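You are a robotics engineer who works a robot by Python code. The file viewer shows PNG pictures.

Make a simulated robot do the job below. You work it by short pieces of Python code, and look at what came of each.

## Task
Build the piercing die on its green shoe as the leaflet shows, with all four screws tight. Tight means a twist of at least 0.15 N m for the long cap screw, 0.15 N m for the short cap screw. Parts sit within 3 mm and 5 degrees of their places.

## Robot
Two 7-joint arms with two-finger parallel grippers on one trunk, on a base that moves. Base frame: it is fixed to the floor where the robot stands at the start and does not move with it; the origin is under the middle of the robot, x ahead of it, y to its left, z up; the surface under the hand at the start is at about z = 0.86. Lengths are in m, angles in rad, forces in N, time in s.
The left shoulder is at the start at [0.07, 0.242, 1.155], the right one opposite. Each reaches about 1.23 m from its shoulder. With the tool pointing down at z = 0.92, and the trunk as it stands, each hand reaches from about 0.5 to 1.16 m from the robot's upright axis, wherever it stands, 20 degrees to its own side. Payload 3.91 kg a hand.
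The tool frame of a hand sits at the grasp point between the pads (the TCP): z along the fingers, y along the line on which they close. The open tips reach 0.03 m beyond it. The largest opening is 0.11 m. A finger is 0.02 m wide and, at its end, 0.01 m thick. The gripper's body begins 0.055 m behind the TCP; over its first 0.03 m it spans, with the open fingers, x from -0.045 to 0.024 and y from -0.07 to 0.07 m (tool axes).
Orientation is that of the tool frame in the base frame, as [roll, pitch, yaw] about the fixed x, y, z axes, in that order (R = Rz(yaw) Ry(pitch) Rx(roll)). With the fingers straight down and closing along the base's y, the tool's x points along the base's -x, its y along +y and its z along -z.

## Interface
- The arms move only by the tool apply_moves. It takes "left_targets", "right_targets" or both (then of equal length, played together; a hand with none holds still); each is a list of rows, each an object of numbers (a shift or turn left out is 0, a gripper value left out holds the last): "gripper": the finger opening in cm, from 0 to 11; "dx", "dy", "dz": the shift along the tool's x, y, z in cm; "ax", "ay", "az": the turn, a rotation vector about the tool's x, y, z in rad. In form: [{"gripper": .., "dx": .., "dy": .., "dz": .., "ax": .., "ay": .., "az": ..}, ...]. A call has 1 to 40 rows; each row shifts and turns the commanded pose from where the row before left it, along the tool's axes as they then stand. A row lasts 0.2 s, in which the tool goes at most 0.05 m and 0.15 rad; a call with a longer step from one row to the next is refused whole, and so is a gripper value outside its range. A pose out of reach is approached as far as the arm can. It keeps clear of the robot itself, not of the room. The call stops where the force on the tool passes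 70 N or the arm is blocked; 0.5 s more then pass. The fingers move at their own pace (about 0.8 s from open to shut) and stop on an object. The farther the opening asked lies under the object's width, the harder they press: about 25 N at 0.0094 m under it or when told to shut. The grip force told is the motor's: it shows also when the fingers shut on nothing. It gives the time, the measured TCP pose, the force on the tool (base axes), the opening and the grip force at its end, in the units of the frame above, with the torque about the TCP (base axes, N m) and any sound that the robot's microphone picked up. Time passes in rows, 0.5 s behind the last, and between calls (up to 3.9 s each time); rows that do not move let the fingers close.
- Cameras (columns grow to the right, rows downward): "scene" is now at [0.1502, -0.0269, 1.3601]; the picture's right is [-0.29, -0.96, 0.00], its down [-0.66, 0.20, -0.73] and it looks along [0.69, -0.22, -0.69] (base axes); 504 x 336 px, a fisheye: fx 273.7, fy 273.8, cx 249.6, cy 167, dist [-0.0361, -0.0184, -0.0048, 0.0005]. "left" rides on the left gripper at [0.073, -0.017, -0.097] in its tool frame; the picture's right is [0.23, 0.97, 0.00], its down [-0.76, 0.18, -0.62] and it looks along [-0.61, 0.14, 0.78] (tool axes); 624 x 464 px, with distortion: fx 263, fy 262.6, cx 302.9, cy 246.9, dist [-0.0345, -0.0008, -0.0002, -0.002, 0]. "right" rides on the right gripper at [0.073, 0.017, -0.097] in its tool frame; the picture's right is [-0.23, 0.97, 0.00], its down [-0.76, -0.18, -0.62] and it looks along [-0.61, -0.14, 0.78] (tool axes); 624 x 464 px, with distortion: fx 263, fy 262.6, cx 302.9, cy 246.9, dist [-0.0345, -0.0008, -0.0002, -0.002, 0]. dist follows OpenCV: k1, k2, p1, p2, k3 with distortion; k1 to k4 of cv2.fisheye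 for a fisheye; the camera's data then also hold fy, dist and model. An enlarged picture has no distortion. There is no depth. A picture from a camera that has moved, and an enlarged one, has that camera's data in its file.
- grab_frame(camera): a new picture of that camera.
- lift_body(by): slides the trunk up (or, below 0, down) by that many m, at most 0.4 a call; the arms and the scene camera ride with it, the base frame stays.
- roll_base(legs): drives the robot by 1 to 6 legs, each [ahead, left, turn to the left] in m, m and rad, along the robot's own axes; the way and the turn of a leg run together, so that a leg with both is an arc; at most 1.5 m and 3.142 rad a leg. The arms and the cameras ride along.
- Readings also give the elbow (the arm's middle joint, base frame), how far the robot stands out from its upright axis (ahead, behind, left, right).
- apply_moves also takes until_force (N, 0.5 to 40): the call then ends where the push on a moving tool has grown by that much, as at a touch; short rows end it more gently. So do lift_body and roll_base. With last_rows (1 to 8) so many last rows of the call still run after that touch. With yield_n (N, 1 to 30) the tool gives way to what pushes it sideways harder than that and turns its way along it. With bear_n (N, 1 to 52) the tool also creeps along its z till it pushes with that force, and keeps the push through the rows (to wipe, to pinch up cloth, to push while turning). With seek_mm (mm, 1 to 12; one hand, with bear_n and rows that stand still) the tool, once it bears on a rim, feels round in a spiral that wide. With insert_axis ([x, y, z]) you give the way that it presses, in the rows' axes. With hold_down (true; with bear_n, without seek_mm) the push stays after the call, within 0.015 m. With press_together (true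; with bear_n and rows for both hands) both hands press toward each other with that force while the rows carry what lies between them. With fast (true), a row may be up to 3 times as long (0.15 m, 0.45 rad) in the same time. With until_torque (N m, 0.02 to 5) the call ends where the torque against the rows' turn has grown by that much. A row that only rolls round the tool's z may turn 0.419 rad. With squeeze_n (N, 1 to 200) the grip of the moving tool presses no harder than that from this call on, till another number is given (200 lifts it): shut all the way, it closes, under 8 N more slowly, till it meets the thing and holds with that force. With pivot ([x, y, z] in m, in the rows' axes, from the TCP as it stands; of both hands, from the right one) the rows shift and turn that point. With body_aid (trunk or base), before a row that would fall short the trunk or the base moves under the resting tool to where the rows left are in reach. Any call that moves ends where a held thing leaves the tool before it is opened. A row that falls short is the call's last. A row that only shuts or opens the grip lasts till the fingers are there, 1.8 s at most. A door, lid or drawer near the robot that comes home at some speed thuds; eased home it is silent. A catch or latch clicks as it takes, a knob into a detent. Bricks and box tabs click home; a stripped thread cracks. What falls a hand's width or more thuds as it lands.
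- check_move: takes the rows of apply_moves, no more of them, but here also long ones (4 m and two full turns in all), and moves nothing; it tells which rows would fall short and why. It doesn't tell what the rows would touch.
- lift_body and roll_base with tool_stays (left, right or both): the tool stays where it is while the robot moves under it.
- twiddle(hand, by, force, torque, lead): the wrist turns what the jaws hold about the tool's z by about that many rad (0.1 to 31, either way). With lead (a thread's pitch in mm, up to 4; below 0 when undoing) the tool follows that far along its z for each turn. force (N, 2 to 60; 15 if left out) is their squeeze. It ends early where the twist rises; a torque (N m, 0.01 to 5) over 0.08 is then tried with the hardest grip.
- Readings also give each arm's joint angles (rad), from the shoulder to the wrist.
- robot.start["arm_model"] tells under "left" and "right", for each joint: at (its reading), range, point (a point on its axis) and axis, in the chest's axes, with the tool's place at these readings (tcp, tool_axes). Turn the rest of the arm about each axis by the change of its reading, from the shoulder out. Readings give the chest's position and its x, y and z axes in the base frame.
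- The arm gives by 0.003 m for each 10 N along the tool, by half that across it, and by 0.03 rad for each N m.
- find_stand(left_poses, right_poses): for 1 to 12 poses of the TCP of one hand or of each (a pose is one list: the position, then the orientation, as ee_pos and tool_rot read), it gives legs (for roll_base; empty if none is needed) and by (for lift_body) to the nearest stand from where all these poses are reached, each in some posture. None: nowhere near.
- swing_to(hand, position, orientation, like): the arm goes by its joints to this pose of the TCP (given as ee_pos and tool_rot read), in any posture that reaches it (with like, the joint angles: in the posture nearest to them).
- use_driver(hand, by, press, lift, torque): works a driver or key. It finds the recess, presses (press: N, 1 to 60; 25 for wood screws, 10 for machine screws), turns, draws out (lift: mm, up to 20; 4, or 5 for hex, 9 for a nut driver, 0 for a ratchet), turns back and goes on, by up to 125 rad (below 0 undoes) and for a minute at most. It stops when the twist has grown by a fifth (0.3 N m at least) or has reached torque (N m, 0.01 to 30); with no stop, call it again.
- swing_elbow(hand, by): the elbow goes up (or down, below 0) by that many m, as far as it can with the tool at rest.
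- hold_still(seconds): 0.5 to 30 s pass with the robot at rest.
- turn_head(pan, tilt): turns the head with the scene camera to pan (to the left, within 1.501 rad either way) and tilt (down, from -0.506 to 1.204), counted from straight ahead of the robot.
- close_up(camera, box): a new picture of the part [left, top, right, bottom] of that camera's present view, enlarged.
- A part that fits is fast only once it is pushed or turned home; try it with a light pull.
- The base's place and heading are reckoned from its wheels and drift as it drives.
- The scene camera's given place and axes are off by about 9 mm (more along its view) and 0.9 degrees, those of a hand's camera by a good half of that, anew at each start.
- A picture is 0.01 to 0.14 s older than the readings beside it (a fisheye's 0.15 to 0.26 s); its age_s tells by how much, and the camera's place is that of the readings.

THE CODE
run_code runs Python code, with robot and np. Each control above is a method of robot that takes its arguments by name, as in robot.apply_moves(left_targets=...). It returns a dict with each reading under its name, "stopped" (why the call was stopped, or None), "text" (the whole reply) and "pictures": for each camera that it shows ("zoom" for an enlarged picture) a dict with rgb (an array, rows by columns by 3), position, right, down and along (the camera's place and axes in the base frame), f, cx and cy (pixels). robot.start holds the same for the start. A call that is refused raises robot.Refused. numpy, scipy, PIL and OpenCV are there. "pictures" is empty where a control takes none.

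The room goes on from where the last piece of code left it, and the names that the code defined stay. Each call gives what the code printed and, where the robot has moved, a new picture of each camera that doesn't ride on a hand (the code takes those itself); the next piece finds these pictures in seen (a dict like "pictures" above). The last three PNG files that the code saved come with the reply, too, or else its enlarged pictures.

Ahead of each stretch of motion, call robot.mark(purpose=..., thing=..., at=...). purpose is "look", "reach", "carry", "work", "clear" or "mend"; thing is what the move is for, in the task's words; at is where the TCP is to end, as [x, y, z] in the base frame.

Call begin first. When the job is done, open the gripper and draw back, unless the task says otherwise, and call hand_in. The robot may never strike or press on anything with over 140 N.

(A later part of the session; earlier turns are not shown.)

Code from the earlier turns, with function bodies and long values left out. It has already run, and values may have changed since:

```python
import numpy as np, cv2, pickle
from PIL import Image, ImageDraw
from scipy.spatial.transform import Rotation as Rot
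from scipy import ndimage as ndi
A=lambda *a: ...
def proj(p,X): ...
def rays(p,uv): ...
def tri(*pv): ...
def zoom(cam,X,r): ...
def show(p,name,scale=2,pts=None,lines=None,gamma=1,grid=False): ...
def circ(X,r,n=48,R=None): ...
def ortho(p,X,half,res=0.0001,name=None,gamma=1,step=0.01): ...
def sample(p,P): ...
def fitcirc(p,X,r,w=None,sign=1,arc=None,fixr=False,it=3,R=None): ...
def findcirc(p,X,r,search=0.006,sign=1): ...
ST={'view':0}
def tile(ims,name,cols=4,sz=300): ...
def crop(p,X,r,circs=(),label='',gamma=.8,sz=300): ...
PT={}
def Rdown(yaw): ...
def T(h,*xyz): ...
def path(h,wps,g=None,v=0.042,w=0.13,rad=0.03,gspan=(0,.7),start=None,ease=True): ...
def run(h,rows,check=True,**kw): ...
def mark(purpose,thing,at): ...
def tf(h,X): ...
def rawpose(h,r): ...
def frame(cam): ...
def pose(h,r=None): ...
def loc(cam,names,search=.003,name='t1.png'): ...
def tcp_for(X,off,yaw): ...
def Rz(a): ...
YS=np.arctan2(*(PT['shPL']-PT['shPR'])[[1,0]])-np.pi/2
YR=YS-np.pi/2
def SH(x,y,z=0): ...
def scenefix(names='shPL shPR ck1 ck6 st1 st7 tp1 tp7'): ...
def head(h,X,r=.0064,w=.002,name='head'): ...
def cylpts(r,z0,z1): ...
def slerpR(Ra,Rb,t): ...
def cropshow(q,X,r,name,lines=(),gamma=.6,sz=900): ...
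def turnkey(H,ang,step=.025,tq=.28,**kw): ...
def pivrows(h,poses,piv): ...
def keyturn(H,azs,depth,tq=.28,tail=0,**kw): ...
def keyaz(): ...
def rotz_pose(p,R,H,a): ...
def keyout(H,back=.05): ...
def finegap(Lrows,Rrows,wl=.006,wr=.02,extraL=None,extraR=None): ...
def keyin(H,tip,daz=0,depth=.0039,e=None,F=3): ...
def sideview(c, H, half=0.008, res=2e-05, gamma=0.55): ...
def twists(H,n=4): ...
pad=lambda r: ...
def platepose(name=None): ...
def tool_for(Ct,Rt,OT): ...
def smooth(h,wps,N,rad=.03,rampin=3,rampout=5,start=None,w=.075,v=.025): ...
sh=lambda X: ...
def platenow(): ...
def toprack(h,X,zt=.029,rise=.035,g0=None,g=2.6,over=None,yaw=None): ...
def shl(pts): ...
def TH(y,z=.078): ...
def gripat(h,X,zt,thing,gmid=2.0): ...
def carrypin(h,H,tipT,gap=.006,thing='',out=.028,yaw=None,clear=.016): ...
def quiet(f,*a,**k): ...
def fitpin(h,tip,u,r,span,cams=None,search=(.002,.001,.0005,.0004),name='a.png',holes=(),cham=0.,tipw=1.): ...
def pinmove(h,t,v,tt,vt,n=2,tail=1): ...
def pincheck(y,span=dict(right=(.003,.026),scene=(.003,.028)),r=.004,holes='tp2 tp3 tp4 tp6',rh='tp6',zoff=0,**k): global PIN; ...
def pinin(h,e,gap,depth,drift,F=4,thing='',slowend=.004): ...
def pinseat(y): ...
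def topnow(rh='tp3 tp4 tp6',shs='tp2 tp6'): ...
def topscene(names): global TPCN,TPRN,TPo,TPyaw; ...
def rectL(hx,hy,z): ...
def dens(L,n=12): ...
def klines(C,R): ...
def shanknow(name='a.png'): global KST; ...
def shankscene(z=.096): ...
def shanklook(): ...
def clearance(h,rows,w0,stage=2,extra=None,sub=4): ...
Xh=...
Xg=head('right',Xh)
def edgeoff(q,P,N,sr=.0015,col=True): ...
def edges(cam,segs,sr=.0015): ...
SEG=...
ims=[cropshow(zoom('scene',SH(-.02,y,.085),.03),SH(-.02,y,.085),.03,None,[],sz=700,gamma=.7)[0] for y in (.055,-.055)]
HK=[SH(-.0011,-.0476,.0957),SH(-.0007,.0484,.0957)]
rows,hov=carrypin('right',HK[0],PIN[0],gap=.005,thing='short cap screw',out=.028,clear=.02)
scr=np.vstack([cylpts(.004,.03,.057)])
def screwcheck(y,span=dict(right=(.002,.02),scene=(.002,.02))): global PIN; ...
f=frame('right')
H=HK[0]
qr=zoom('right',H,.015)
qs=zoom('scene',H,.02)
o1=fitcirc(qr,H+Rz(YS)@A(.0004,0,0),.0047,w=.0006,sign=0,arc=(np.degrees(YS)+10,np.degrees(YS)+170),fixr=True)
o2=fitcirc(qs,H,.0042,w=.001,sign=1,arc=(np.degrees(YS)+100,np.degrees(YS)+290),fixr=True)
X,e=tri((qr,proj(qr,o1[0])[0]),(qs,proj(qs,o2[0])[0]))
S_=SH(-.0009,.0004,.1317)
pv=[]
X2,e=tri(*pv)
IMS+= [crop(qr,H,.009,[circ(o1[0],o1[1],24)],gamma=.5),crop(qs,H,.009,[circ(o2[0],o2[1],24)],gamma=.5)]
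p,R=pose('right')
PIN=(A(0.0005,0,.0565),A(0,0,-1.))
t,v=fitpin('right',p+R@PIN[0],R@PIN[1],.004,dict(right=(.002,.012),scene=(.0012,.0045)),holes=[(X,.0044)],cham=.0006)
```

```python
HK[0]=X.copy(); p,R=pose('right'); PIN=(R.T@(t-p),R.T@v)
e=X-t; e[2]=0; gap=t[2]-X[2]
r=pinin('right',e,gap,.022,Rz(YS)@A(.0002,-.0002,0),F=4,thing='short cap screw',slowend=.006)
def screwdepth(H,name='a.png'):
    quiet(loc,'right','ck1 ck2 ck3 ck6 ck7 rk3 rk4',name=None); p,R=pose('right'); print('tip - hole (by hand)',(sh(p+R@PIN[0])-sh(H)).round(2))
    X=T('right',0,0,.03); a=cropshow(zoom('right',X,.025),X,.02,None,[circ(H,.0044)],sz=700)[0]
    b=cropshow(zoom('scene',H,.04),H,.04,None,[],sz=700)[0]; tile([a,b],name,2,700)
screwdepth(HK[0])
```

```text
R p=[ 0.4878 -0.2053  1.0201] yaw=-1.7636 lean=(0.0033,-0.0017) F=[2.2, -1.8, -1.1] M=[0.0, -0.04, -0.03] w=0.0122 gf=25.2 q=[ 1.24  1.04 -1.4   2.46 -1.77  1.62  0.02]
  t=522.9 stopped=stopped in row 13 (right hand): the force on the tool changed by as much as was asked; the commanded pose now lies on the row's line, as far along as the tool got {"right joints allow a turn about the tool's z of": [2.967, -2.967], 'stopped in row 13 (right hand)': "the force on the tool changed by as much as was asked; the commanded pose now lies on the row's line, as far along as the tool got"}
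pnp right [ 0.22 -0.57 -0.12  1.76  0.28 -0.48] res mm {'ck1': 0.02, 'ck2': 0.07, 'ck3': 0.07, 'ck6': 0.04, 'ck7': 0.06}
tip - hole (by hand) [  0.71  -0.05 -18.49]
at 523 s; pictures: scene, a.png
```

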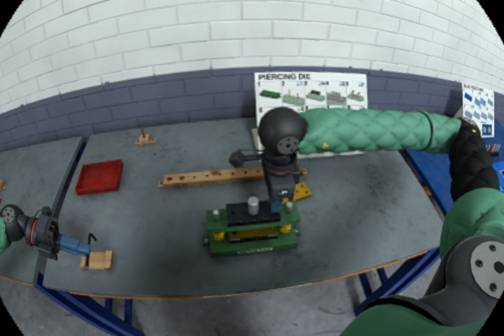

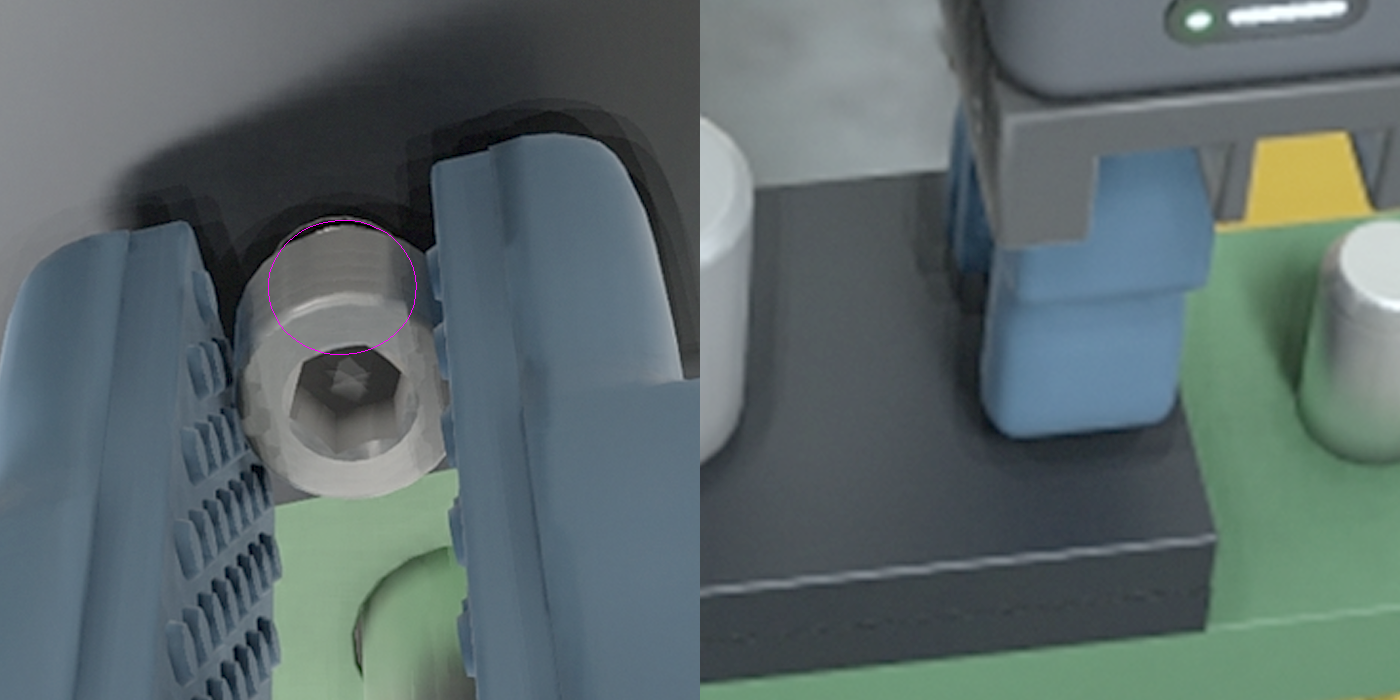

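```python
def headpos(H,zguess):
    """head top from the right camera: rim circle, height from its ray crossing the screw's axis"""
    q=zoom('right',A(H[0],H[1],zguess),.014); X=A(H[0],H[1],zguess)
    o=fitcirc(q,X,.00378,w=.0012,sign=0); c,d=rays(q,proj(q,o[0])[0]); d=d[0]
    s=((H-c)[:2]@d[:2])/(d[:2]@d[:2]); Y=c+d*s; IMS.append(crop(q,o[0],.010,[circ(o[0],o[1],24)],gamma=.6))
    print('socket rim d=%.2f e=%.2f'%(o[1]*2e3,o[2]),'height over plate %.2f'%((Y[2]-H[2])*1e3),'miss %.2f'%(np.linalg.norm((Y-H)[:2])*1e3),'in tool',(tf('right',o[0])*1e3).round(2)); return Y,o[0]
p,R=pose('right'); print('TCP over plate',(p[2]-HK[0][2])*1e3, sh(p))
Y,_=headpos(HK[0],p[2]-.0236)
mark('work','short cap screw',p-A(0,0,.001))
dl=R.T@(Rz(YS)@A(.0003,-.00015,-.0009))
rows=[dict(dx=dl[0]*100,dy=dl[1]*100,dz=dl[2]*100)]+[dict(az=a) for a in [.12,.2]+[.24]*9+[.2,.1]]
r=run('right',rows)
quiet(loc,'right','ck1 ck2 ck3 ck6 ck7 rk3 rk4',name=None); p,R=pose('right'); print('TCP over plate',(p[2]-HK[0][2])*1e3, sh(p))
Y,_=headpos(HK[0],p[2]-.0236); tile(IMS,'a.png',2,500); IMS.clear()
f=frame('right'); show(f,'b.png',1.6,gamma=.6)
```

```text
TCP over plate 37.166911781502336 [ -0.5255 -48.1414 132.9505]
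socket rim d=7.23 e=0.06 height over plate 13.69 miss 0.30 in tool [ 0.11  0.02 23.6 ]
R p=[ 0.4883 -0.2037  1.0191] yaw=1.7446 lean=(0.0032,-0.0035) F=[1.8, 3.2, 3.4] M=[0.07, -0.07, -0.01] w=0.0122 gf=25.2 q=[ 1.1   1.02 -1.25  2.46 -1.8   1.7   2.78]
  t=526.2 stopped=None {"right joints allow a turn about the tool's z of": [0.175, -5.76]}
pnp right [-0.32 -0.21  0.2   0.46 -0.65  0.93] res mm {'ck6': 0.05, 'ck7': 0.03, 'rk3': 0.03, 'rk4': 0.12}
TCP over plate 36.18732627680399 [ -0.5622 -47.778  131.9709]
socket rim d=7.25 e=0.10 height over plate 12.32 miss 0.22 in tool [ 0.1  -0.01 23.6 ]
at 526 s; pictures: scene, a.png, b.png
```

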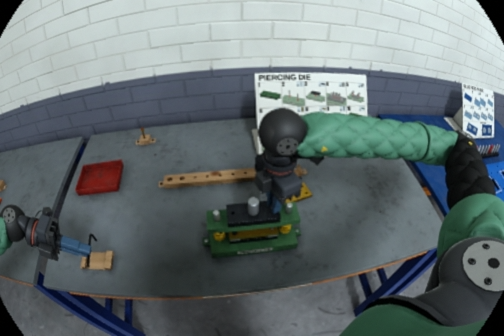

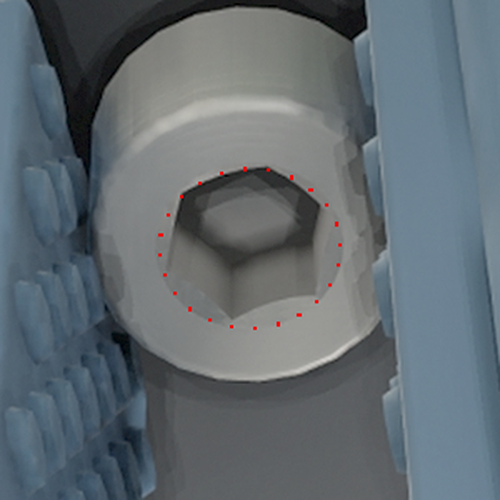

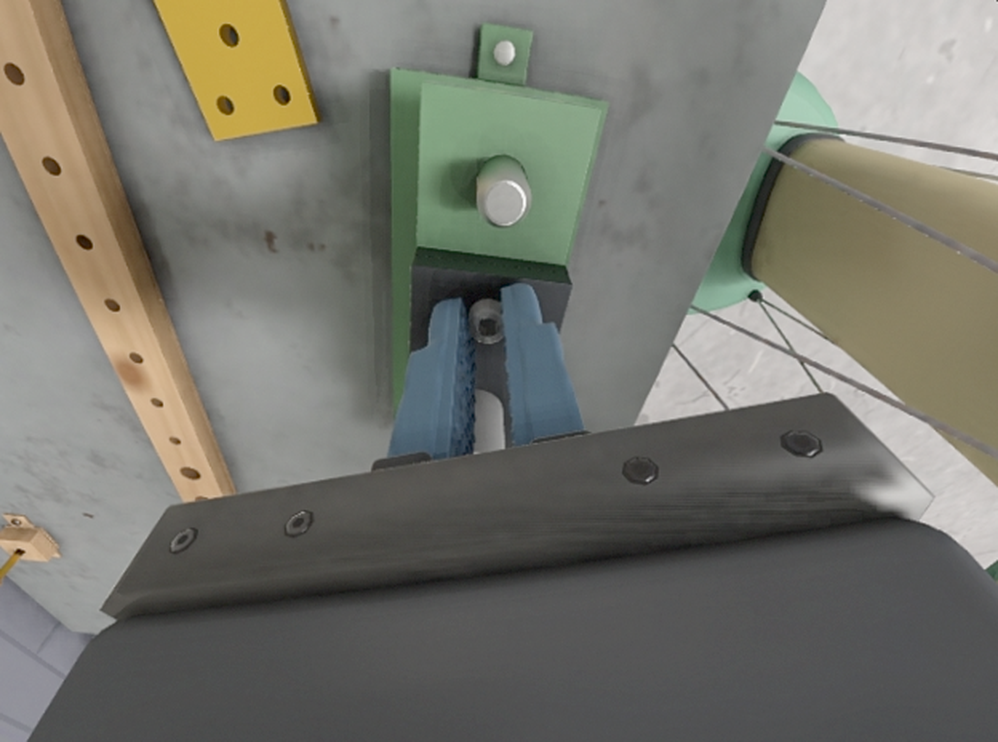

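```python
def ramp(tot,mx):
    n=max(1,int(np.ceil(abs(tot)/mx+ (0.9 if abs(tot)>3*mx else 0)))); w=np.ones(n)
    if n>=4: w[0]=w[-1]=.55
    return list(tot*w/w.sum())
def stroke(H,dz,fwd=None,qback=-2.78,qend=2.78,mx=.34,dxy=(0,0),**kw):
    q7=ST['last']['right_joint angles'][6]; back=q7-qback; fwd=fwd or (qend-qback); p,R=pose('right')
    R1=R@Rot.from_rotvec([0,0,-back]).as_matrix(); d=R1.T@A(dxy[0],dxy[1],-dz)*100
    rows=[dict(gripper=2.0)]+[dict(az=float(a)) for a in ramp(-back,.41)]+[dict(dx=float(d[0]),dy=float(d[1]),dz=float(d[2])),dict(gripper=0.)]+[dict(az=float(a)) for a in ramp(fwd,mx)]
    mark('work','short cap screw',p-A(0,0,dz)); r=run('right',rows,**kw); return r
def headnow(H,zt=.023):
    quiet(loc,'right','ck1 ck2 ck3 ck6 ck7 rk3 rk4',name=None); p,R=pose('right'); print('TCP over plate %.2f'%((p[2]-H[2])*1e3), sh(p).round(2))
    return headpos(H,p[2]-zt)
r=stroke(HK[0],.0002)
Y,_=headnow(HK[0]); tile(IMS,'a.png',2,500); IMS.clear()
```

```text
R p=[ 0.4886 -0.2053  1.0177] yaw=1.7416 lean=(0.0045,0.0008) F=[0.2, -1.7, 0.3] M=[-0.02, 0.02, -0.01] w=0.0118 gf=25.3 q=[ 1.1   1.03 -1.24  2.46 -1.8   1.7   2.78]
  t=535.8 stopped=None {"right joints allow a turn about the tool's z of": [0.175, -5.76]}
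pnp right [-0.28 -0.15 -0.05  0.26 -1.3   0.82] res mm {'ck6': 0.08, 'ck7': 0.02, 'rk3': 0.05, 'rk4': 0.12}
TCP over plate 34.87 [ -0.32 -48.88 130.65]
socket rim d=7.23 e=0.08 height over plate 10.78 miss 0.18 in tool [-0.47  0.04 23.  ]
at 536 s; pictures: scene, a.png
```

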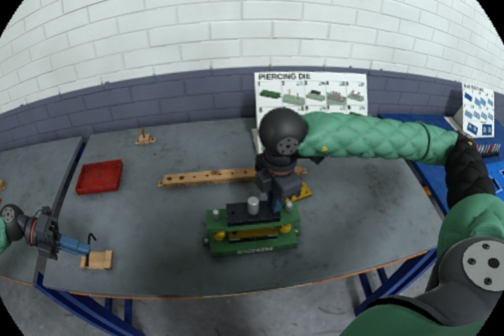

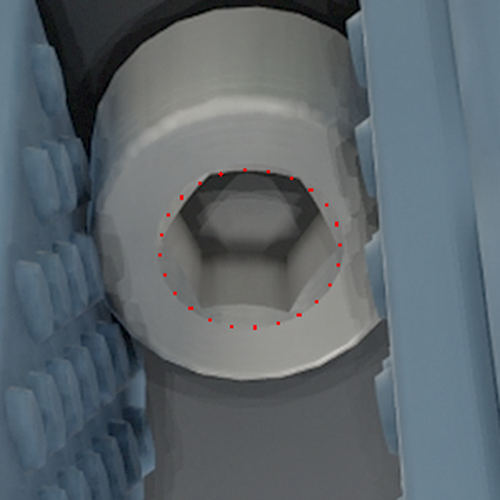

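```python
for i in range(2):
    r=stroke(HK[0],.0010,dxy=(0,.0002) if i==0 else (0,0))
    Y,_=headnow(HK[0])
    if r['stopped']: break
tile(IMS,'a.png',2,500); IMS.clear()
X=T('right',0,0,.03); cropshow(zoom('right',X,.04),X,.035,'b.png',[],sz=800)
```

```text
R p=[ 0.4887 -0.2053  1.0176] yaw=1.7416 lean=(-0.0011,-0.0032) F=[0.1, -3.0, -0.4] M=[-0.02, -0.09, -0.01] w=0.0118 gf=25.2 q=[ 1.09  1.02 -1.25  2.46 -1.8   1.7   2.78]
  t=544.3 stopped=None {"right joints allow a turn about the tool's z of": [0.175, -5.76]}
pnp right [-0.22 -0.01  0.34 -0.21 -0.53  0.99] res mm {'ck6': 0.08, 'ck7': 0.02, 'rk3': 0.04, 'rk4': 0.13}
TCP over plate 35.02 [ -0.27 -48.84 130.8 ]
socket rim d=7.13 e=0.09 height over plate 9.95 miss 0.13 in tool [ 0.05  0.09 23.  ]
R p=[ 0.4888 -0.2047  1.0171] yaw=1.7416 lean=(0.0008,-0.0080) F=[1.3, -1.1, -0.6] M=[-0.01, -0.02, 0.0] w=0.0119 gf=25.1 q=[ 1.09  1.02 -1.24  2.46 -1.8   1.71  2.78]
  t=552.6 stopped=None {"right joints allow a turn about the tool's z of": [0.175, -5.76]}
pnp right [ 0.2   0.21  0.3  -1.09 -0.11  0.84] res mm {'ck6': 0.07, 'ck7': 0.02, 'rk3': 0.07, 'rk4': 0.1}
TCP over plate 33.82 [ -0.52 -47.9  129.6 ]
socket rim d=8.19 e=0.28 height over plate 9.08 miss 0.78 in tool [ 0.54  1.06 23.01]
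at 553 s; pictures: scene, a.png, b.png
```

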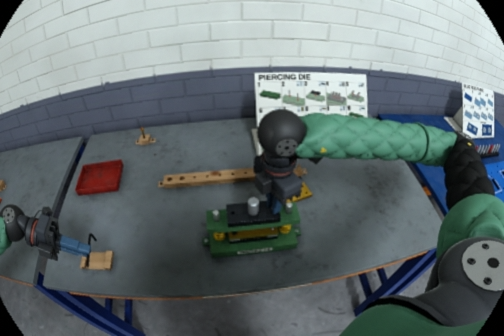

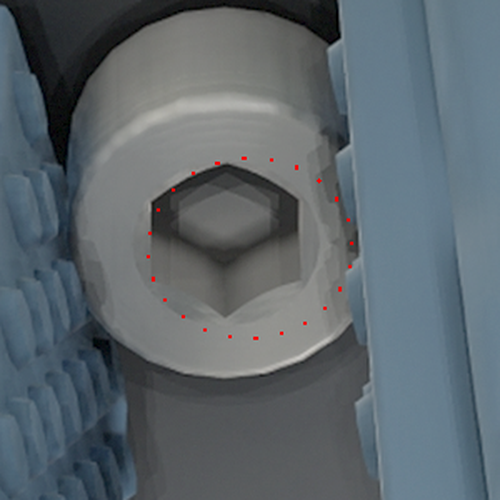

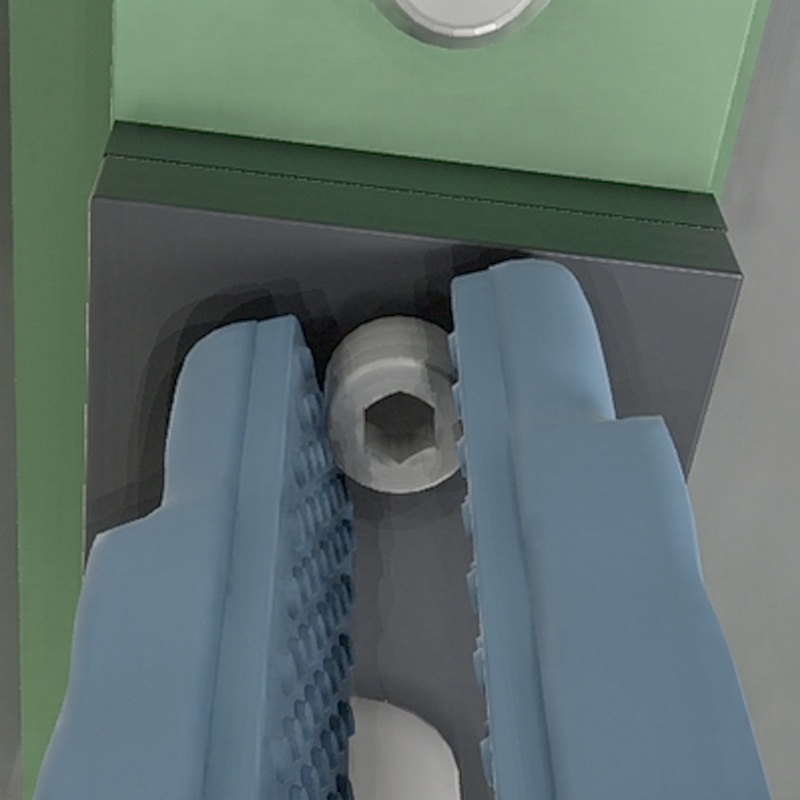

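```python
X=PT['hS2'].copy(); p,R=pose('right'); tgt=X+A(0,0,.0275+.004); u=tgt-p; u[2]=0; u/=np.linalg.norm(u); RY=Rdown(YR)
rows=[dict(gripper=2.0)]+path('right',[(p+A(0,0,.028),slerpR(R,RY,.1)),(A(*(tgt-u*.03)[:2],tgt[2]+.045),slerpR(R,RY,.93)),(tgt,RY)],g=2.6,rad=[.012,.025],gspan=(.5,1),w=.145)
cl=clearance('right',rows,.012); print(len(rows),cl)
mark('reach','short cap screw',tgt); r=run('right',rows+[dict(dz=0)])
quiet(loc,'right','ck1 ck2 ck3 ck6 ck7 rk3 rk4 rk5 rk6',name=None); Xh=head('right',PT['hS2']); print(tf('right',Xh)*1000)
quiet(scenefix,'rk1 rk2 rk3 rk4 ck1 ck2 ck6 ck7'); print({k:float(v) for k,v in edges('scene',SEG,.002).items()})
X=SH(0,.048,.0958); q=zoom('scene',X,.02); o=fitcirc(q,findcirc(q,X,.0043,.003,1),.0043); print('near hole',sh(o[0]).round(2))
tile(IMS[-1:]+[cropshow(zoom('scene',TH(0,.09),.12),TH(0,.09),.12,None,[],sz=700)[0]],'a.png',2,700); IMS.clear()
```

```text
22 [(3, 'shp'), (5, 'shp'), (15, 'shp'), (19, 'shank'), (17, 'postR'), (14, 'postR'), (14, 'postR'), (20, 'shp'), (28, 'shp'), (38, 'shp'), (49, 'shp'), (58, 'top'), (67, 'top'), (76, 'top'), (85, 'top'), (94, 'top'), (96, 'table'), (91, 'table'), (85, 'table'), (71, 'table'), (49, 'table'), (39, 'table')]
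R p=[ 0.6918 -0.3726  0.9273] yaw=-1.7596 lean=(-0.0063,0.0022) F=[-0.5, -0.5, 0.9] M=[0.04, 0.0, -0.05] w=0.0259 gf=0.0 q=[ 1.15  1.12 -1.37  1.94 -1.81  1.46 -0.56]
  t=557.6 stopped=None {"right joints allow a turn about the tool's z of": [3.491, -2.443]}
pnp right [-0.25 -0.06  0.39 -0.16  0.01 -0.02] res mm {'ck1': 0.02, 'ck2': 0.03, 'ck3': 0.02, 'ck6': 0.02, 'ck7': 0.04}
right  head     [ 0.6916 -0.3728  0.8965] d=12.83 e=0.042 vs PT 
right  head     [ 0.6916 -0.3727  0.8965] d=12.90 e=0.041 vs PT 
[ 0.8842  0.4774 30.5852]
pnp scene [-0.01 -0.05  0.01  0.09 -0.01 -0.01] res mm {'rk1': 0.09, 'rk2': 0.05, 'rk3': 0.05, 'rk4': 0.06, 'ck1': 0.05, 'ck2': 0.05, 'ck6': 0.07, 'ck7': 0.09}
{'tpBackL': -0.92, 'tpBackR': -0.63, 'tpFrontL': -0.93, 'tpFrontR': -0.69, 'tpEndL': 0.62, 'tpEndR': -1.16, 'spBackL': -0.85, 'spBackR': -1.23, 'spFrontL': -0.59, 'spFrontR': -1.04, 'spEndL': 0.18, 'spEndR': 0.4, 'jointL': -0.21, 'jointR': -0.65}
near hole [-0.24 48.06 95.8 ]
at 558 s; pictures: scene, a.png
```

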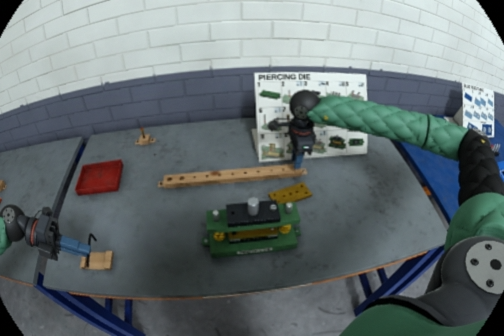

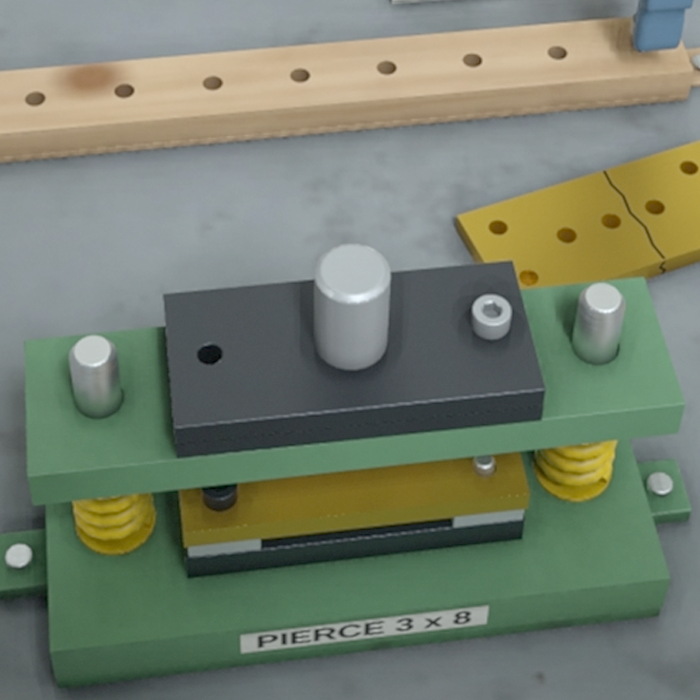

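```python
HK[1]=o[0].copy()
r=gripat('right',Xh,.0232,'short cap screw')
quiet(loc,'right','ck1 ck2 ck3 ck6 ck7 rk3 rk4 rk5 rk6',name=None); tg=tf('right',Xh); print(tg*1000)
PIN=(A(tg[0],0,tg[2]+.0325),A(0,0,-1.))
p,R=pose('right'); hov=tcp_for(HK[1]+A(0,0,.005),PIN[0],YR); u=hov-p; u[2]=0; u/=np.linalg.norm(u)
rows=path('right',[(p+A(0,0,.028),None),(p+A(0,0,.08)+u*.03,None),(hov+Rz(YS)@A(.055,-.015,.022),YR),(hov+A(0,0,.008),YR),(hov,YR)],rad=[.01,.03,.03,.005])
cl=clearance('right',rows,.012,extra=scr); print(cl)
assert min(c[0] for c in cl[1:-2])>=8
mark('carry','short cap screw',hov); r=run('right',rows+[dict(dz=0)]*2)
def screwcheck(i):
    global PIN
    quiet(loc,'right','ck1 ck2 ck3 ck6 ck7 rk3 rk4',name=None); quiet(scenefix,'rk1 rk2 rk3 rk4 ck1 ck2 ck6 ck7')
    H=HK[i]; qr=zoom('right',H,.015); qs=zoom('scene',H,.02)
    o1=fitcirc(qr,H,.0047,w=.0006,sign=0,arc=(np.degrees(YS)+10,np.degrees(YS)+170),fixr=True); print('right',sh(o1[0]).round(2),o1[1:])
    o2=fitcirc(qs,H,.0042,w=.001,sign=1,arc=(np.degrees(YS)+100,np.degrees(YS)+260),fixr=True); print('scene',sh(o2[0]).round(2),o2[1:])
    X,e=tri((qr,proj(qr,o1[0])[0]),(qs,proj(qs,o2[0])[0])); print('hole',sh(X).round(2),e)
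    p,R=pose('right'); t,v=fitpin('right',p+R@PIN[0],R@PIN[1],.004,dict(right=(.002,.012),scene=(.0012,.0045)),holes=[(X,.0044)],cham=.0006)
    print('tip - hole (shoe axes)',(sh(t)-sh(X)).round(2)); return t,v,X
t,v,X=screwcheck(1)
```

```text
R p=[ 0.6917 -0.3708  0.9199] yaw=-1.7586 lean=(0.0058,0.0060) F=[0.4, -0.3, 3.5] M=[-0.04, -0.02, 0.0] w=0.0122 gf=24.8 q=[ 1.14  1.11 -1.37  1.94 -1.82  1.45 -0.56]
  t=559.1 stopped=None {'left_mean force': [-0.06, -0.03, -0.13], 'right_mean force': [-0.21, -0.05, 0.66], "right joints allow a turn about the tool's z of": [3.491, -2.443]}
pnp right [ 0.18  0.44 -0.02 -0.8   0.12 -0.2 ] res mm {'ck1': 0.03, 'ck2': 0.04, 'ck3': 0.03, 'ck6': 0.02, 'ck7': 0.03}
[-0.8163 -0.9849 23.9373]
[(10, 'table'), (37, 'table'), (71, 'table'), (93, 'table'), (102, 'shp'), (79, 'shp'), (62, 'shp'), (40, 'shank'), (20, 'shp'), (14, 'shp'), (4, 'shp')]
R p=[ 0.5049 -0.1095  1.043 ] yaw=-1.7586 lean=(-0.0013,-0.0038) F=[0.9, -0.4, 0.6] M=[-0.01, 0.03, -0.02] w=0.0122 gf=24.2 q=[ 1.25  0.8  -1.36  2.4  -1.74  1.72  0.18]
  t=562.3 stopped=None {'left_mean force': [0.35, -0.16, -0.12], 'right_mean force': [-0.02, -0.08, -0.39], "right joints allow a turn about the tool's z of": [2.793, -3.142]}
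pnp right [-0.23  0.25 -0.24 -0.61 -0.17  0.22] res mm {'ck3': 0.03, 'ck6': 0.03, 'ck7': 0.06, 'rk3': 0.07, 'rk4': 0.02}
pnp scene [-0.01 -0.03 -0.    0.05 -0.03 -0.  ] res mm {'rk1': 0.07, 'rk2': 0.09, 'ck1': 0.02, 'ck2': 0.08, 'ck6': 0.08, 'ck7': 0.02}
right [-0.14 47.86 95.8 ] (0.0047, 0.07131021045257002)
scene [-0.17 48.05 95.8 ] (0.0042, 0.07230594069100826)
hole [-0.17 47.98 95.88] [0.08, 0.08]
pin: tilt (shoe axes, top leans) mrad [54.4 90. ] tip in tool [-0.99 -1.26 55.17] n [62, 62] med [0.31, 0.32]
tip - hole (shoe axes) [-2.83 -0.03  5.63]
at 562 s; pictures: scene, a.png
```

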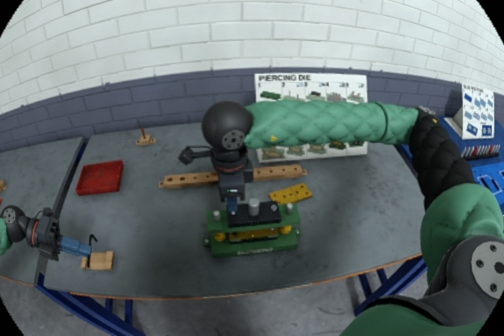

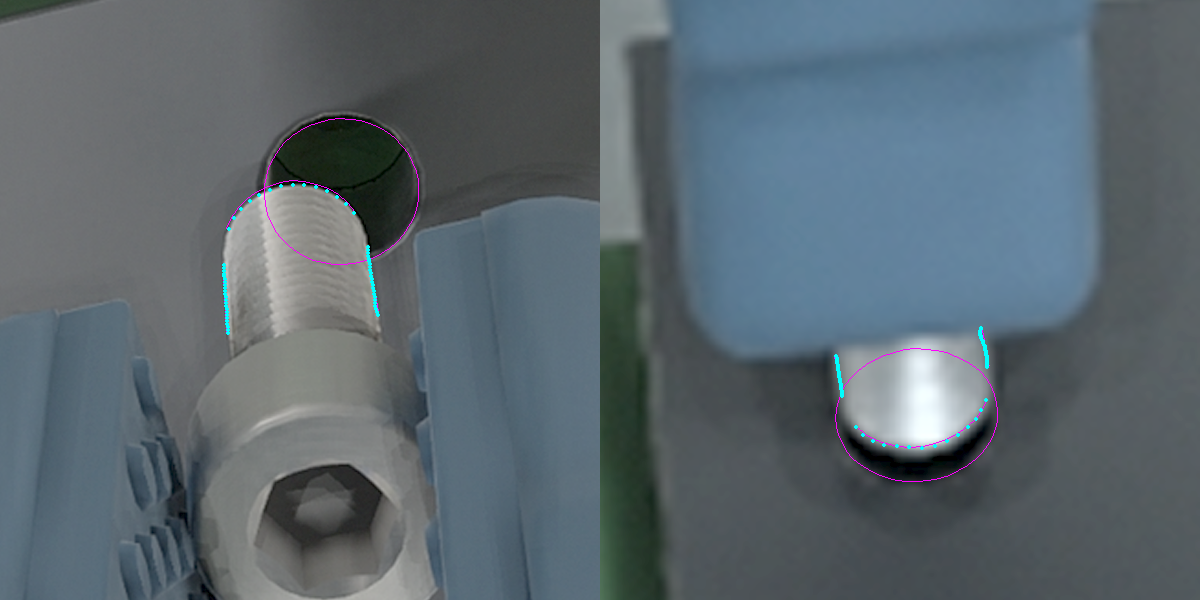

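```python
p,R=pose('right'); HK[1]=X.copy()
Xh=T('right',0,0,.0235); q=zoom('right',Xh,.014)
o=fitcirc(q,Xh,.0037,w=.0012,sign=0); print(o[1]*2e3,o[2],tf('right',o[0])*1e3)
o=fitcirc(q,o[0],.0037,w=.0005,sign=0); print(o[1]*2e3,o[2],tf('right',o[0])*1e3)
c,d=rays(q,proj(q,o[0])[0]); d=d[0]
# head top: on that ray, 33 mm from the tip
for L_ in (.032,.0325,.033):
    b=(c-t)@d; s=-b-np.sqrt(b*b-((c-t)@(c-t)-L_**2)); Y=c+d*s; print(L_,tf('right',Y)*1e3,'tilt shoe',((Y-t)/L_@Rz(YS))[:2]*1e3)
cropshow(q,o[0],.014,'a.png',[circ(o[0],o[1]),circ(o[0],.0062)],sz=800)
print(tf('right',t)*1e3)
```

```text
7.2641674012119575 0.056402984933622724 [-0.9207  0.0613 23.5036]
7.263487431861774 0.05509900265095058 [-0.9205  0.061  23.5036]
0.032 [-0.7462  0.0971 23.2002] tilt shoe [42.1092 11.5092]
0.0325 [-0.462   0.1561 22.7056] tilt shoe [43.2675 20.1351]
0.033 [-0.1793  0.2148 22.2134] tilt shoe [44.3822 28.4584]
[-0.9891 -1.2581 55.1706]
at 562 s; pictures: a.png
```

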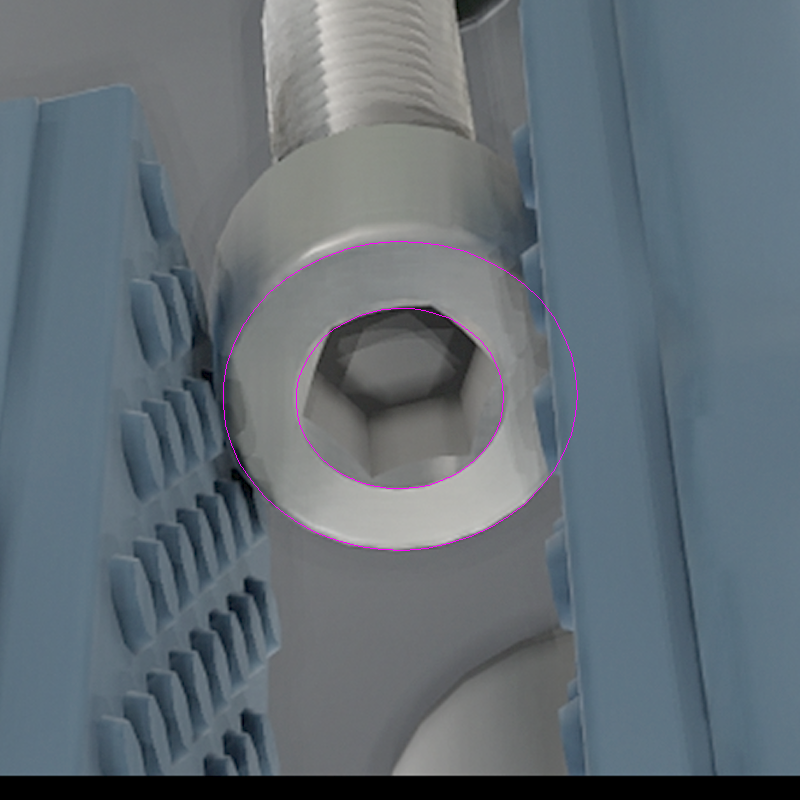

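```python
PIN=(R.T@(t-p),R.T@v)
e=X-t; e[2]=0; gap=t[2]-X[2]
r=pinin('right',e,gap,.022,Rz(YS)@A(-.0011,-.0003,0),F=5,thing='short cap screw',slowend=.006)
screwdepth(HK[1]); p,R=pose('right'); print('TCP over plate',(p[2]-HK[1][2])*1e3, sh(p)); Y,_=headpos(HK[1],p[2]-.0235); IMS.clear()
```

```text
R p=[ 0.5075 -0.1081  1.0202] yaw=-1.7566 lean=(-0.0037,-0.0054) F=[-2.6, -0.3, 1.5] M=[0.0, 0.06, 0.01] w=0.0125 gf=24.7 q=[ 1.22  0.8  -1.38  2.38 -1.79  1.7   0.16]
  t=565.4 stopped=stopped in row 13 (right hand): the force on the tool changed by as much as was asked; the commanded pose now lies on the row's line, as far along as the tool got {"right joints allow a turn about the tool's z of": [2.967, -3.142], 'stopped in row 13 (right hand)': "the force on the tool changed by as much as was asked; the commanded pose now lies on the row's line, as far along as the tool got"}
pnp right [-0.11 -0.02  0.15  0.26 -0.65  0.25] res mm {'ck6': 0.04, 'ck7': 0.02, 'rk3': 0.01, 'rk4': 0.05}
tip - hole (by hand) [ -1.3    0.49 -17.89]
TCP over plate 37.26844819639119 [ -0.1096  49.6865 133.1451]
socket rim d=7.23 e=0.06 height over plate 13.70 miss 0.01 in tool [-1.57  0.   23.51]
at 565 s; pictures: scene, a.png
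```

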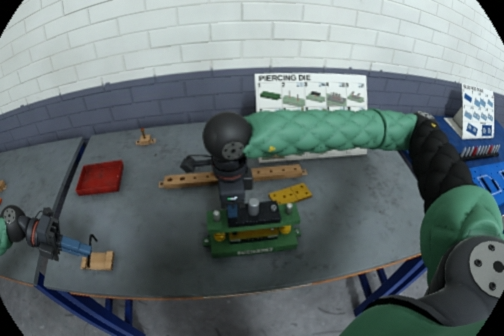

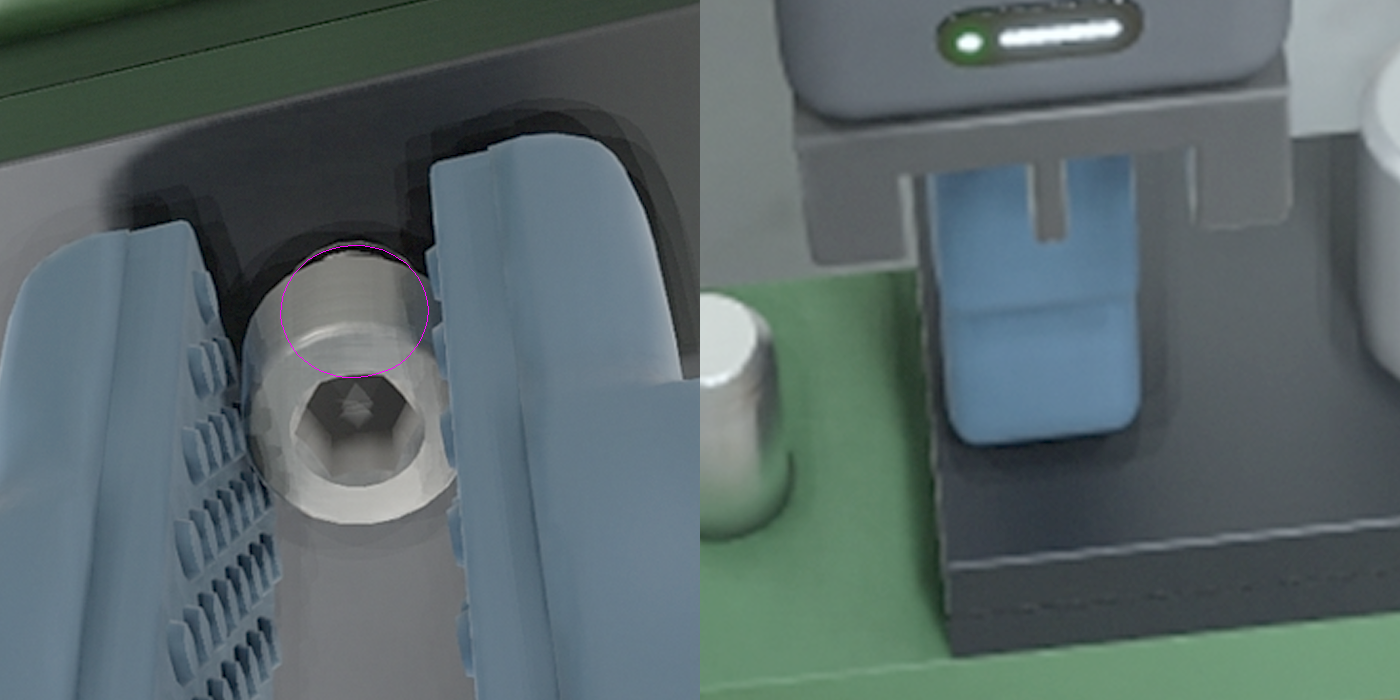

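```python
def goback(H,dz,dxy=(0,0),qback=-2.78):
    q7=ST['last']['right_joint angles'][6]; back=q7-qback; p,R=pose('right')
    R1=R@Rot.from_rotvec([0,0,-back]).as_matrix(); d=R1.T@A(dxy[0],dxy[1],-dz)*100
    rows=[dict(gripper=2.0)]+[dict(az=float(a)) for a in ramp(-back,.41)]+[dict(dx=float(d[0]),dy=float(d[1]),dz=float(d[2]))]
    mark('work','short cap screw',p+A(dxy[0],dxy[1],-dz)); return run('right',rows)
r=goback(HK[1],0.,(Rz(YS)@A(-.0004,-.0017,0))[:2])
Y,Xc=headnow(HK[1],.0233); tile(IMS,'a.png',2,500); IMS.clear(); print(tf('right',HK[1]+A(0,0,.0137))*1e3)
```

```text
R p=[ 0.508  -0.1091  1.0205] yaw=1.1816 lean=(-0.0004,-0.0052) F=[-0.3, -0.7, 0.2] M=[0.06, 0.0, 0.05] w=0.0201 gf=0.2 q=[ 1.36  0.82 -1.54  2.38 -1.76  1.6  -2.76]
  t=568.3 stopped=None {"right joints allow a turn about the tool's z of": [5.76, -0.175]}
pnp right [-0.17 -0.22 -0.5   0.17 -1.83  0.83] res mm {'ck6': 0.05, 'ck7': 0.06, 'rk3': 0.05, 'rk4': 0.1}
TCP over plate 37.75 [  0.59  48.71 133.62]
socket rim d=7.16 e=0.06 height over plate 13.27 miss 0.32 in tool [ 1.34  1.11 23.3 ]
[ 0.7516  0.6667 24.0471]
at 568 s; pictures: scene, a.png
```

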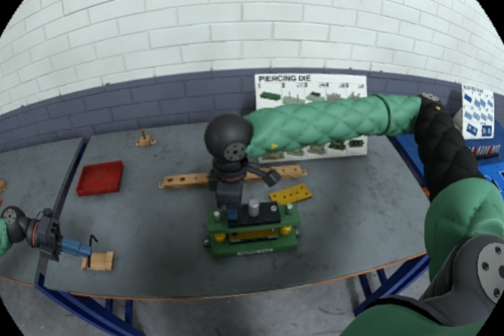

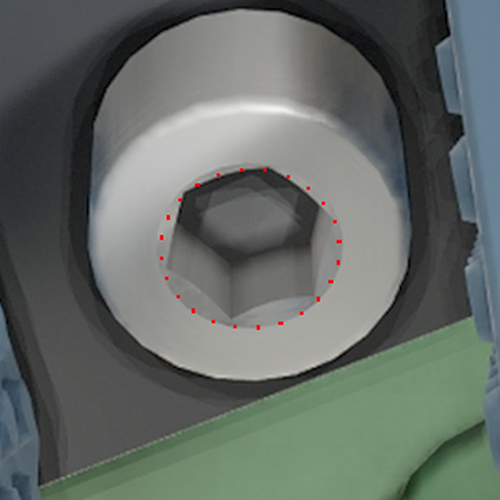

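```python
p,R=pose('right')
rows=[dict(dx=.09,dy=.09,dz=.09),dict(gripper=0.),dict(dz=.06)]+[dict(az=float(a)) for a in ramp(5.54,.32)]
mark('work','short cap screw',HK[1]+A(0,0,.036)); r=run('right',rows)
Y,Xc=headnow(HK[1],.0233); tile(IMS,'a.png',2,500); IMS.clear()
```

```text
R p=[ 0.5066 -0.1113  1.0184] yaw=1.9276 lean=(0.0023,0.0041) F=[3.3, 7.9, 1.2] M=[0.19, -0.06, -0.04] w=0.0118 gf=25.3 q=[ 1.1   0.79 -1.25  2.39 -1.83  1.78  2.74]
  t=573.3 stopped=None {"right joints allow a turn about the tool's z of": [0.349, -5.76]}
pnp right [-0.13  0.09 -0.09 -0.07 -0.45 -0.32] res mm {'rk3': 0.03, 'rk4': 0.01}
TCP over plate 36.08 [ -1.18  47.65 131.96]
socket rim d=7.15 e=0.09 height over plate 11.49 miss 0.68 in tool [ 0.87 -0.12 23.3 ]
at 573 s; pictures: scene, a.png
```

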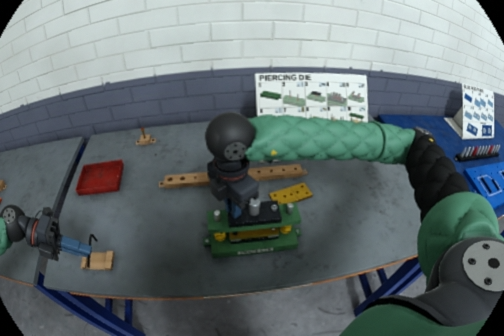

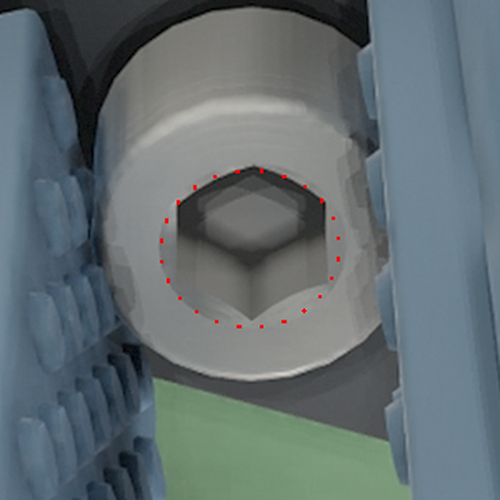

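```python
def relief(k=.00009):
    F=np.array(ST['last']['right_contact_force']); return (F[:2]*k).clip(-.0008,.0008)
for i in range(3):
    r=stroke(HK[1],.0010,dxy=relief())
    Y,_=headnow(HK[1],.0235)
    if r['stopped']: break
tile(IMS,'a.png',3,500); IMS.clear()
```

```text
R p=[ 0.5059 -0.1112  1.017 ] yaw=1.8736 lean=(-0.0030,-0.0093) F=[1.1, -4.8, 0.1] M=[-0.11, -0.02, -0.01] w=0.0119 gf=24.8 q=[ 1.09  0.78 -1.25  2.38 -1.83  1.8   2.79]
  t=582.4 stopped=None {"right joints allow a turn about the tool's z of": [0.175, -5.76]}
pnp right [-0.08  0.09  0.03 -0.19 -0.1  -0.24] res mm {'rk3': 0.03, 'rk4': 0.03}
TCP over plate 34.02 [ -1.18  47.34 129.9 ]
socket rim d=9.23 e=0.21 height over plate 9.11 miss 0.56 in tool [ 0.61 -1.67 23.5 ]
R p=[ 0.505  -0.1114  1.0149] yaw=1.8836 lean=(0.0001,-0.0021) F=[-2.1, 0.8, 0.3] M=[0.05, 0.02, 0.0] w=0.0121 gf=25.1 q=[ 1.08  0.78 -1.23  2.39 -1.84  1.8   2.77]
  t=591.6 stopped=None {"right joints allow a turn about the tool's z of": [0.175, -5.76]}
pnp right [-0.27  0.14 -0.15 -0.12 -0.85 -0.53] res mm {'rk3': 0.06, 'rk4': 0.04}
TCP over plate 32.89 [ -1.23  47.08 128.77]
socket rim d=7.18 e=0.15 height over plate 9.68 miss 1.14 in tool [-0.74 -0.28 23.5 ]
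R p=[ 0.5048 -0.1113  1.0144] yaw=1.8736 lean=(-0.0009,0.0008) F=[1.7, 3.6, -0.3] M=[0.07, -0.01, 0.04] w=0.0110 gf=25.1 q=[ 1.08  0.78 -1.24  2.39 -1.83  1.8   2.78]
  t=599.8 stopped=None {"right joints allow a turn about the tool's z of": [0.175, -5.76]}
pnp right [-0.48  0.2  -0.35  0.19 -1.46 -1.04] res mm {'rk3': 0.03, 'rk4': 0.08}
TCP over plate 32.00 [ -1.42  47.41 127.88]
socket rim d=6.95 e=0.15 height over plate 8.37 miss 0.99 in tool [-0.07 -0.37 23.5 ]
at 600 s; pictures: scene, a.png
```

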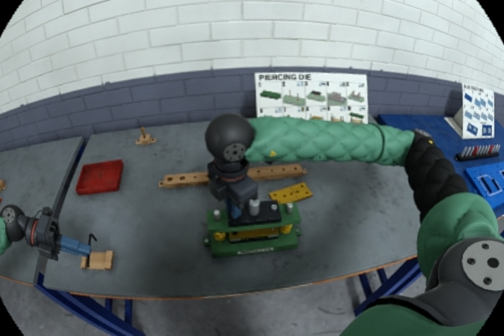

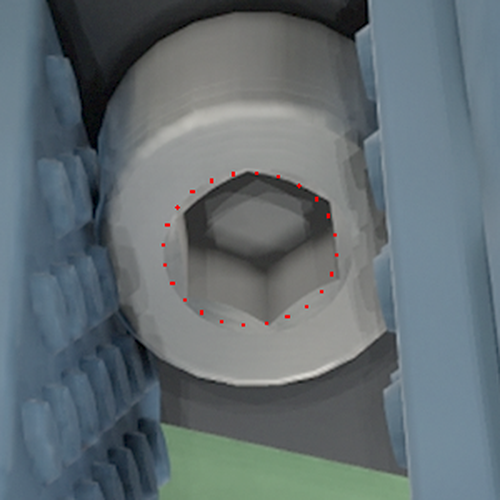

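```python
X=T('right',0,0,.03); a=cropshow(zoom('right',X,.03),X,.025,None,[],sz=750)[0]
quiet(scenefix,'rk1 rk2 rk3 rk4 ck1 ck2 ck6 ck7')
b=cropshow(zoom('scene',HK[1],.04),HK[1]+A(0,0,.005),.03,None,[],sz=750)[0]; tile([a,b],'a.png',2,750)
print({k:float(v) for k,v in edges('scene',SEG,.0025).items()})
print(ST['last']['text'])
```

```text
pnp scene [-0.   -0.    0.    0.01 -0.    0.01] res mm {'rk1': 0.1, 'ck1': 0.03, 'ck2': 0.04, 'ck6': 0.05, 'ck7': 0.04}
{'tpBackL': -2.22, 'tpBackR': -0.61, 'tpFrontL': -0.91, 'tpFrontR': -0.75, 'tpEndL': 0.46, 'tpEndR': -1.29, 'spBackL': 0.36, 'spBackR': -1.31, 'spFrontL': 0.24, 'spFrontR': -1.15, 'spEndL': 0.35, 'spEndR': 0.25, 'jointL': -0.29, 'jointR': -0.77}
t: 599.8
left_ee_pos: [0.4692, 0.2609, 1.0277]
left_tool_rot: [2.047, 0.084, -0.165]
left_contact_force: [-0.1, -0.7, -0.7]
left_moment: [0.01, -0.04, 0.0]
left_gripper_width: 0.0054
left_grip_force: 24.7
left_joint angles: [1.051, 1.45, -1.415, 2.306, -0.731, 0.871, 0.197]
left_elbow: [0.1637, 0.7735, 1.2406]
right_ee_pos: [0.5048, -0.1113, 1.0144]
right_tool_rot: [3.141, 0.001, -1.268]
right_contact_force: [1.7, 3.6, -0.3]
right_moment: [0.07, -0.01, 0.04]
right_gripper_width: 0.011
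right_grip_force: 25.1
right_joint angles: [1.08, 0.784, -1.237, 2.388, -1.834, 1.796, 2.782]
right_elbow: [0.4375, -0.5998, 1.1044]
right joints allow a turn about the tool's z of: [0.175, -5.76]
trunk travel left (down, up): [-0.733, 0.207]
robot x, y, heading: [0.0004, 0.0019, 0.0]
stands out: [0.588, 0.27, 0.863, 0.686]
chest position: [0.0089, 0.0031, 1.2864]
chest axes: [[1.0, 0.0001, -0.0072], [-0.0001, 1.0, -0.0022], [0.0072, 0.0022, 1.0]]
head pan, tilt: [-0.298, 0.75]
at 600 s; pictures: a.png
```

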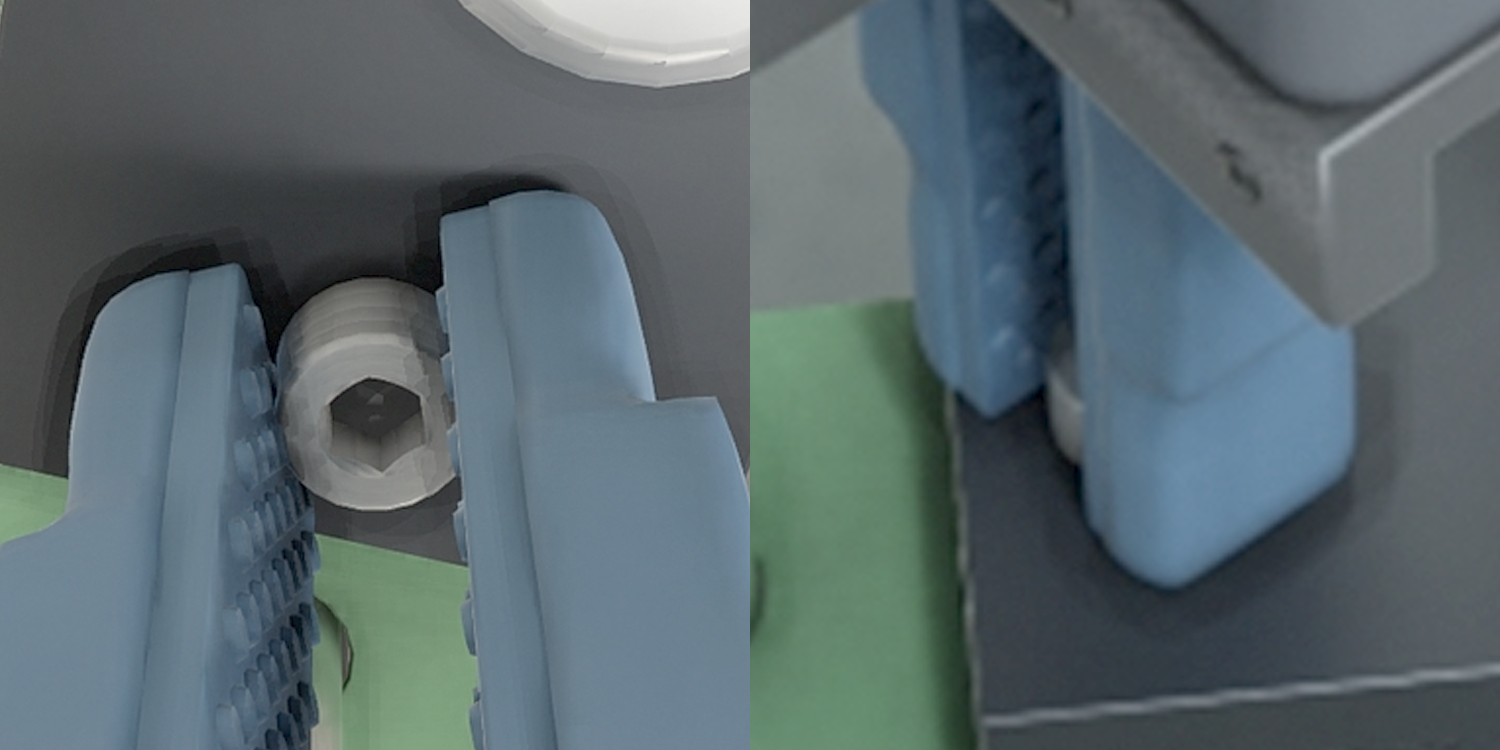

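```python
def hexfit(cam,X,name=None):
    """centre and corner azimuth (base, mod 60 deg) of the socket, from its mouth"""
    q=zoom(cam,X,.012); o=fitcirc(q,X,.0062,w=.0013,sign=0,arc=None); return q,o
def hexpic(cams,X,name='a.png',az=0.,top=200.):
    ims=[]
    for c in cams:
        q=zoom(c,X,.012); res=.00002; a,xs,ys=ortho(q,X,.0075,res=res)
        im=Image.fromarray((255*(np.clip(a/top,0,1))**.9).astype(np.uint8)); d=ImageDraw.Draw(im)
        for k in range(6):
            t=az+k*np.pi/3; f=lambda r:((ys[0]-X[1]-r*np.sin(t))/res,(xs[0]-X[0]-r*np.cos(t))/res)
            d.line([f(.0036),f(.0055)],fill=(255,0,255))
        d.text((4,4),c,fill=(255,255,0)); ims.append(im)
    return ims
p,R=pose('right'); im0=hexpic(['right'],T('right',0,0,.0235))
r=stroke(HK[1],.0007,dxy=relief())
p,R=pose('right'); print('TCP over plate',(rawpose('right',r)[0][2]-HK[1][2])*1e3)
tile(im0+hexpic(['right'],T('right',0,0,.0238)),'a.png',2,600)
```

```text
R p=[ 0.5049 -0.1117  1.0147] yaw=1.8786 lean=(-0.0004,-0.0075) F=[2.2, -4.5, -0.5] M=[-0.12, -0.08, -0.03] w=0.0119 gf=24.7 q=[ 1.08  0.78 -1.23  2.39 -1.83  1.81  2.78]
  t=609.3 stopped=None {"right joints allow a turn about the tool's z of": [0.175, -5.76]}
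TCP over plate 31.339751288970376
at 609 s; pictures: scene, a.png
```

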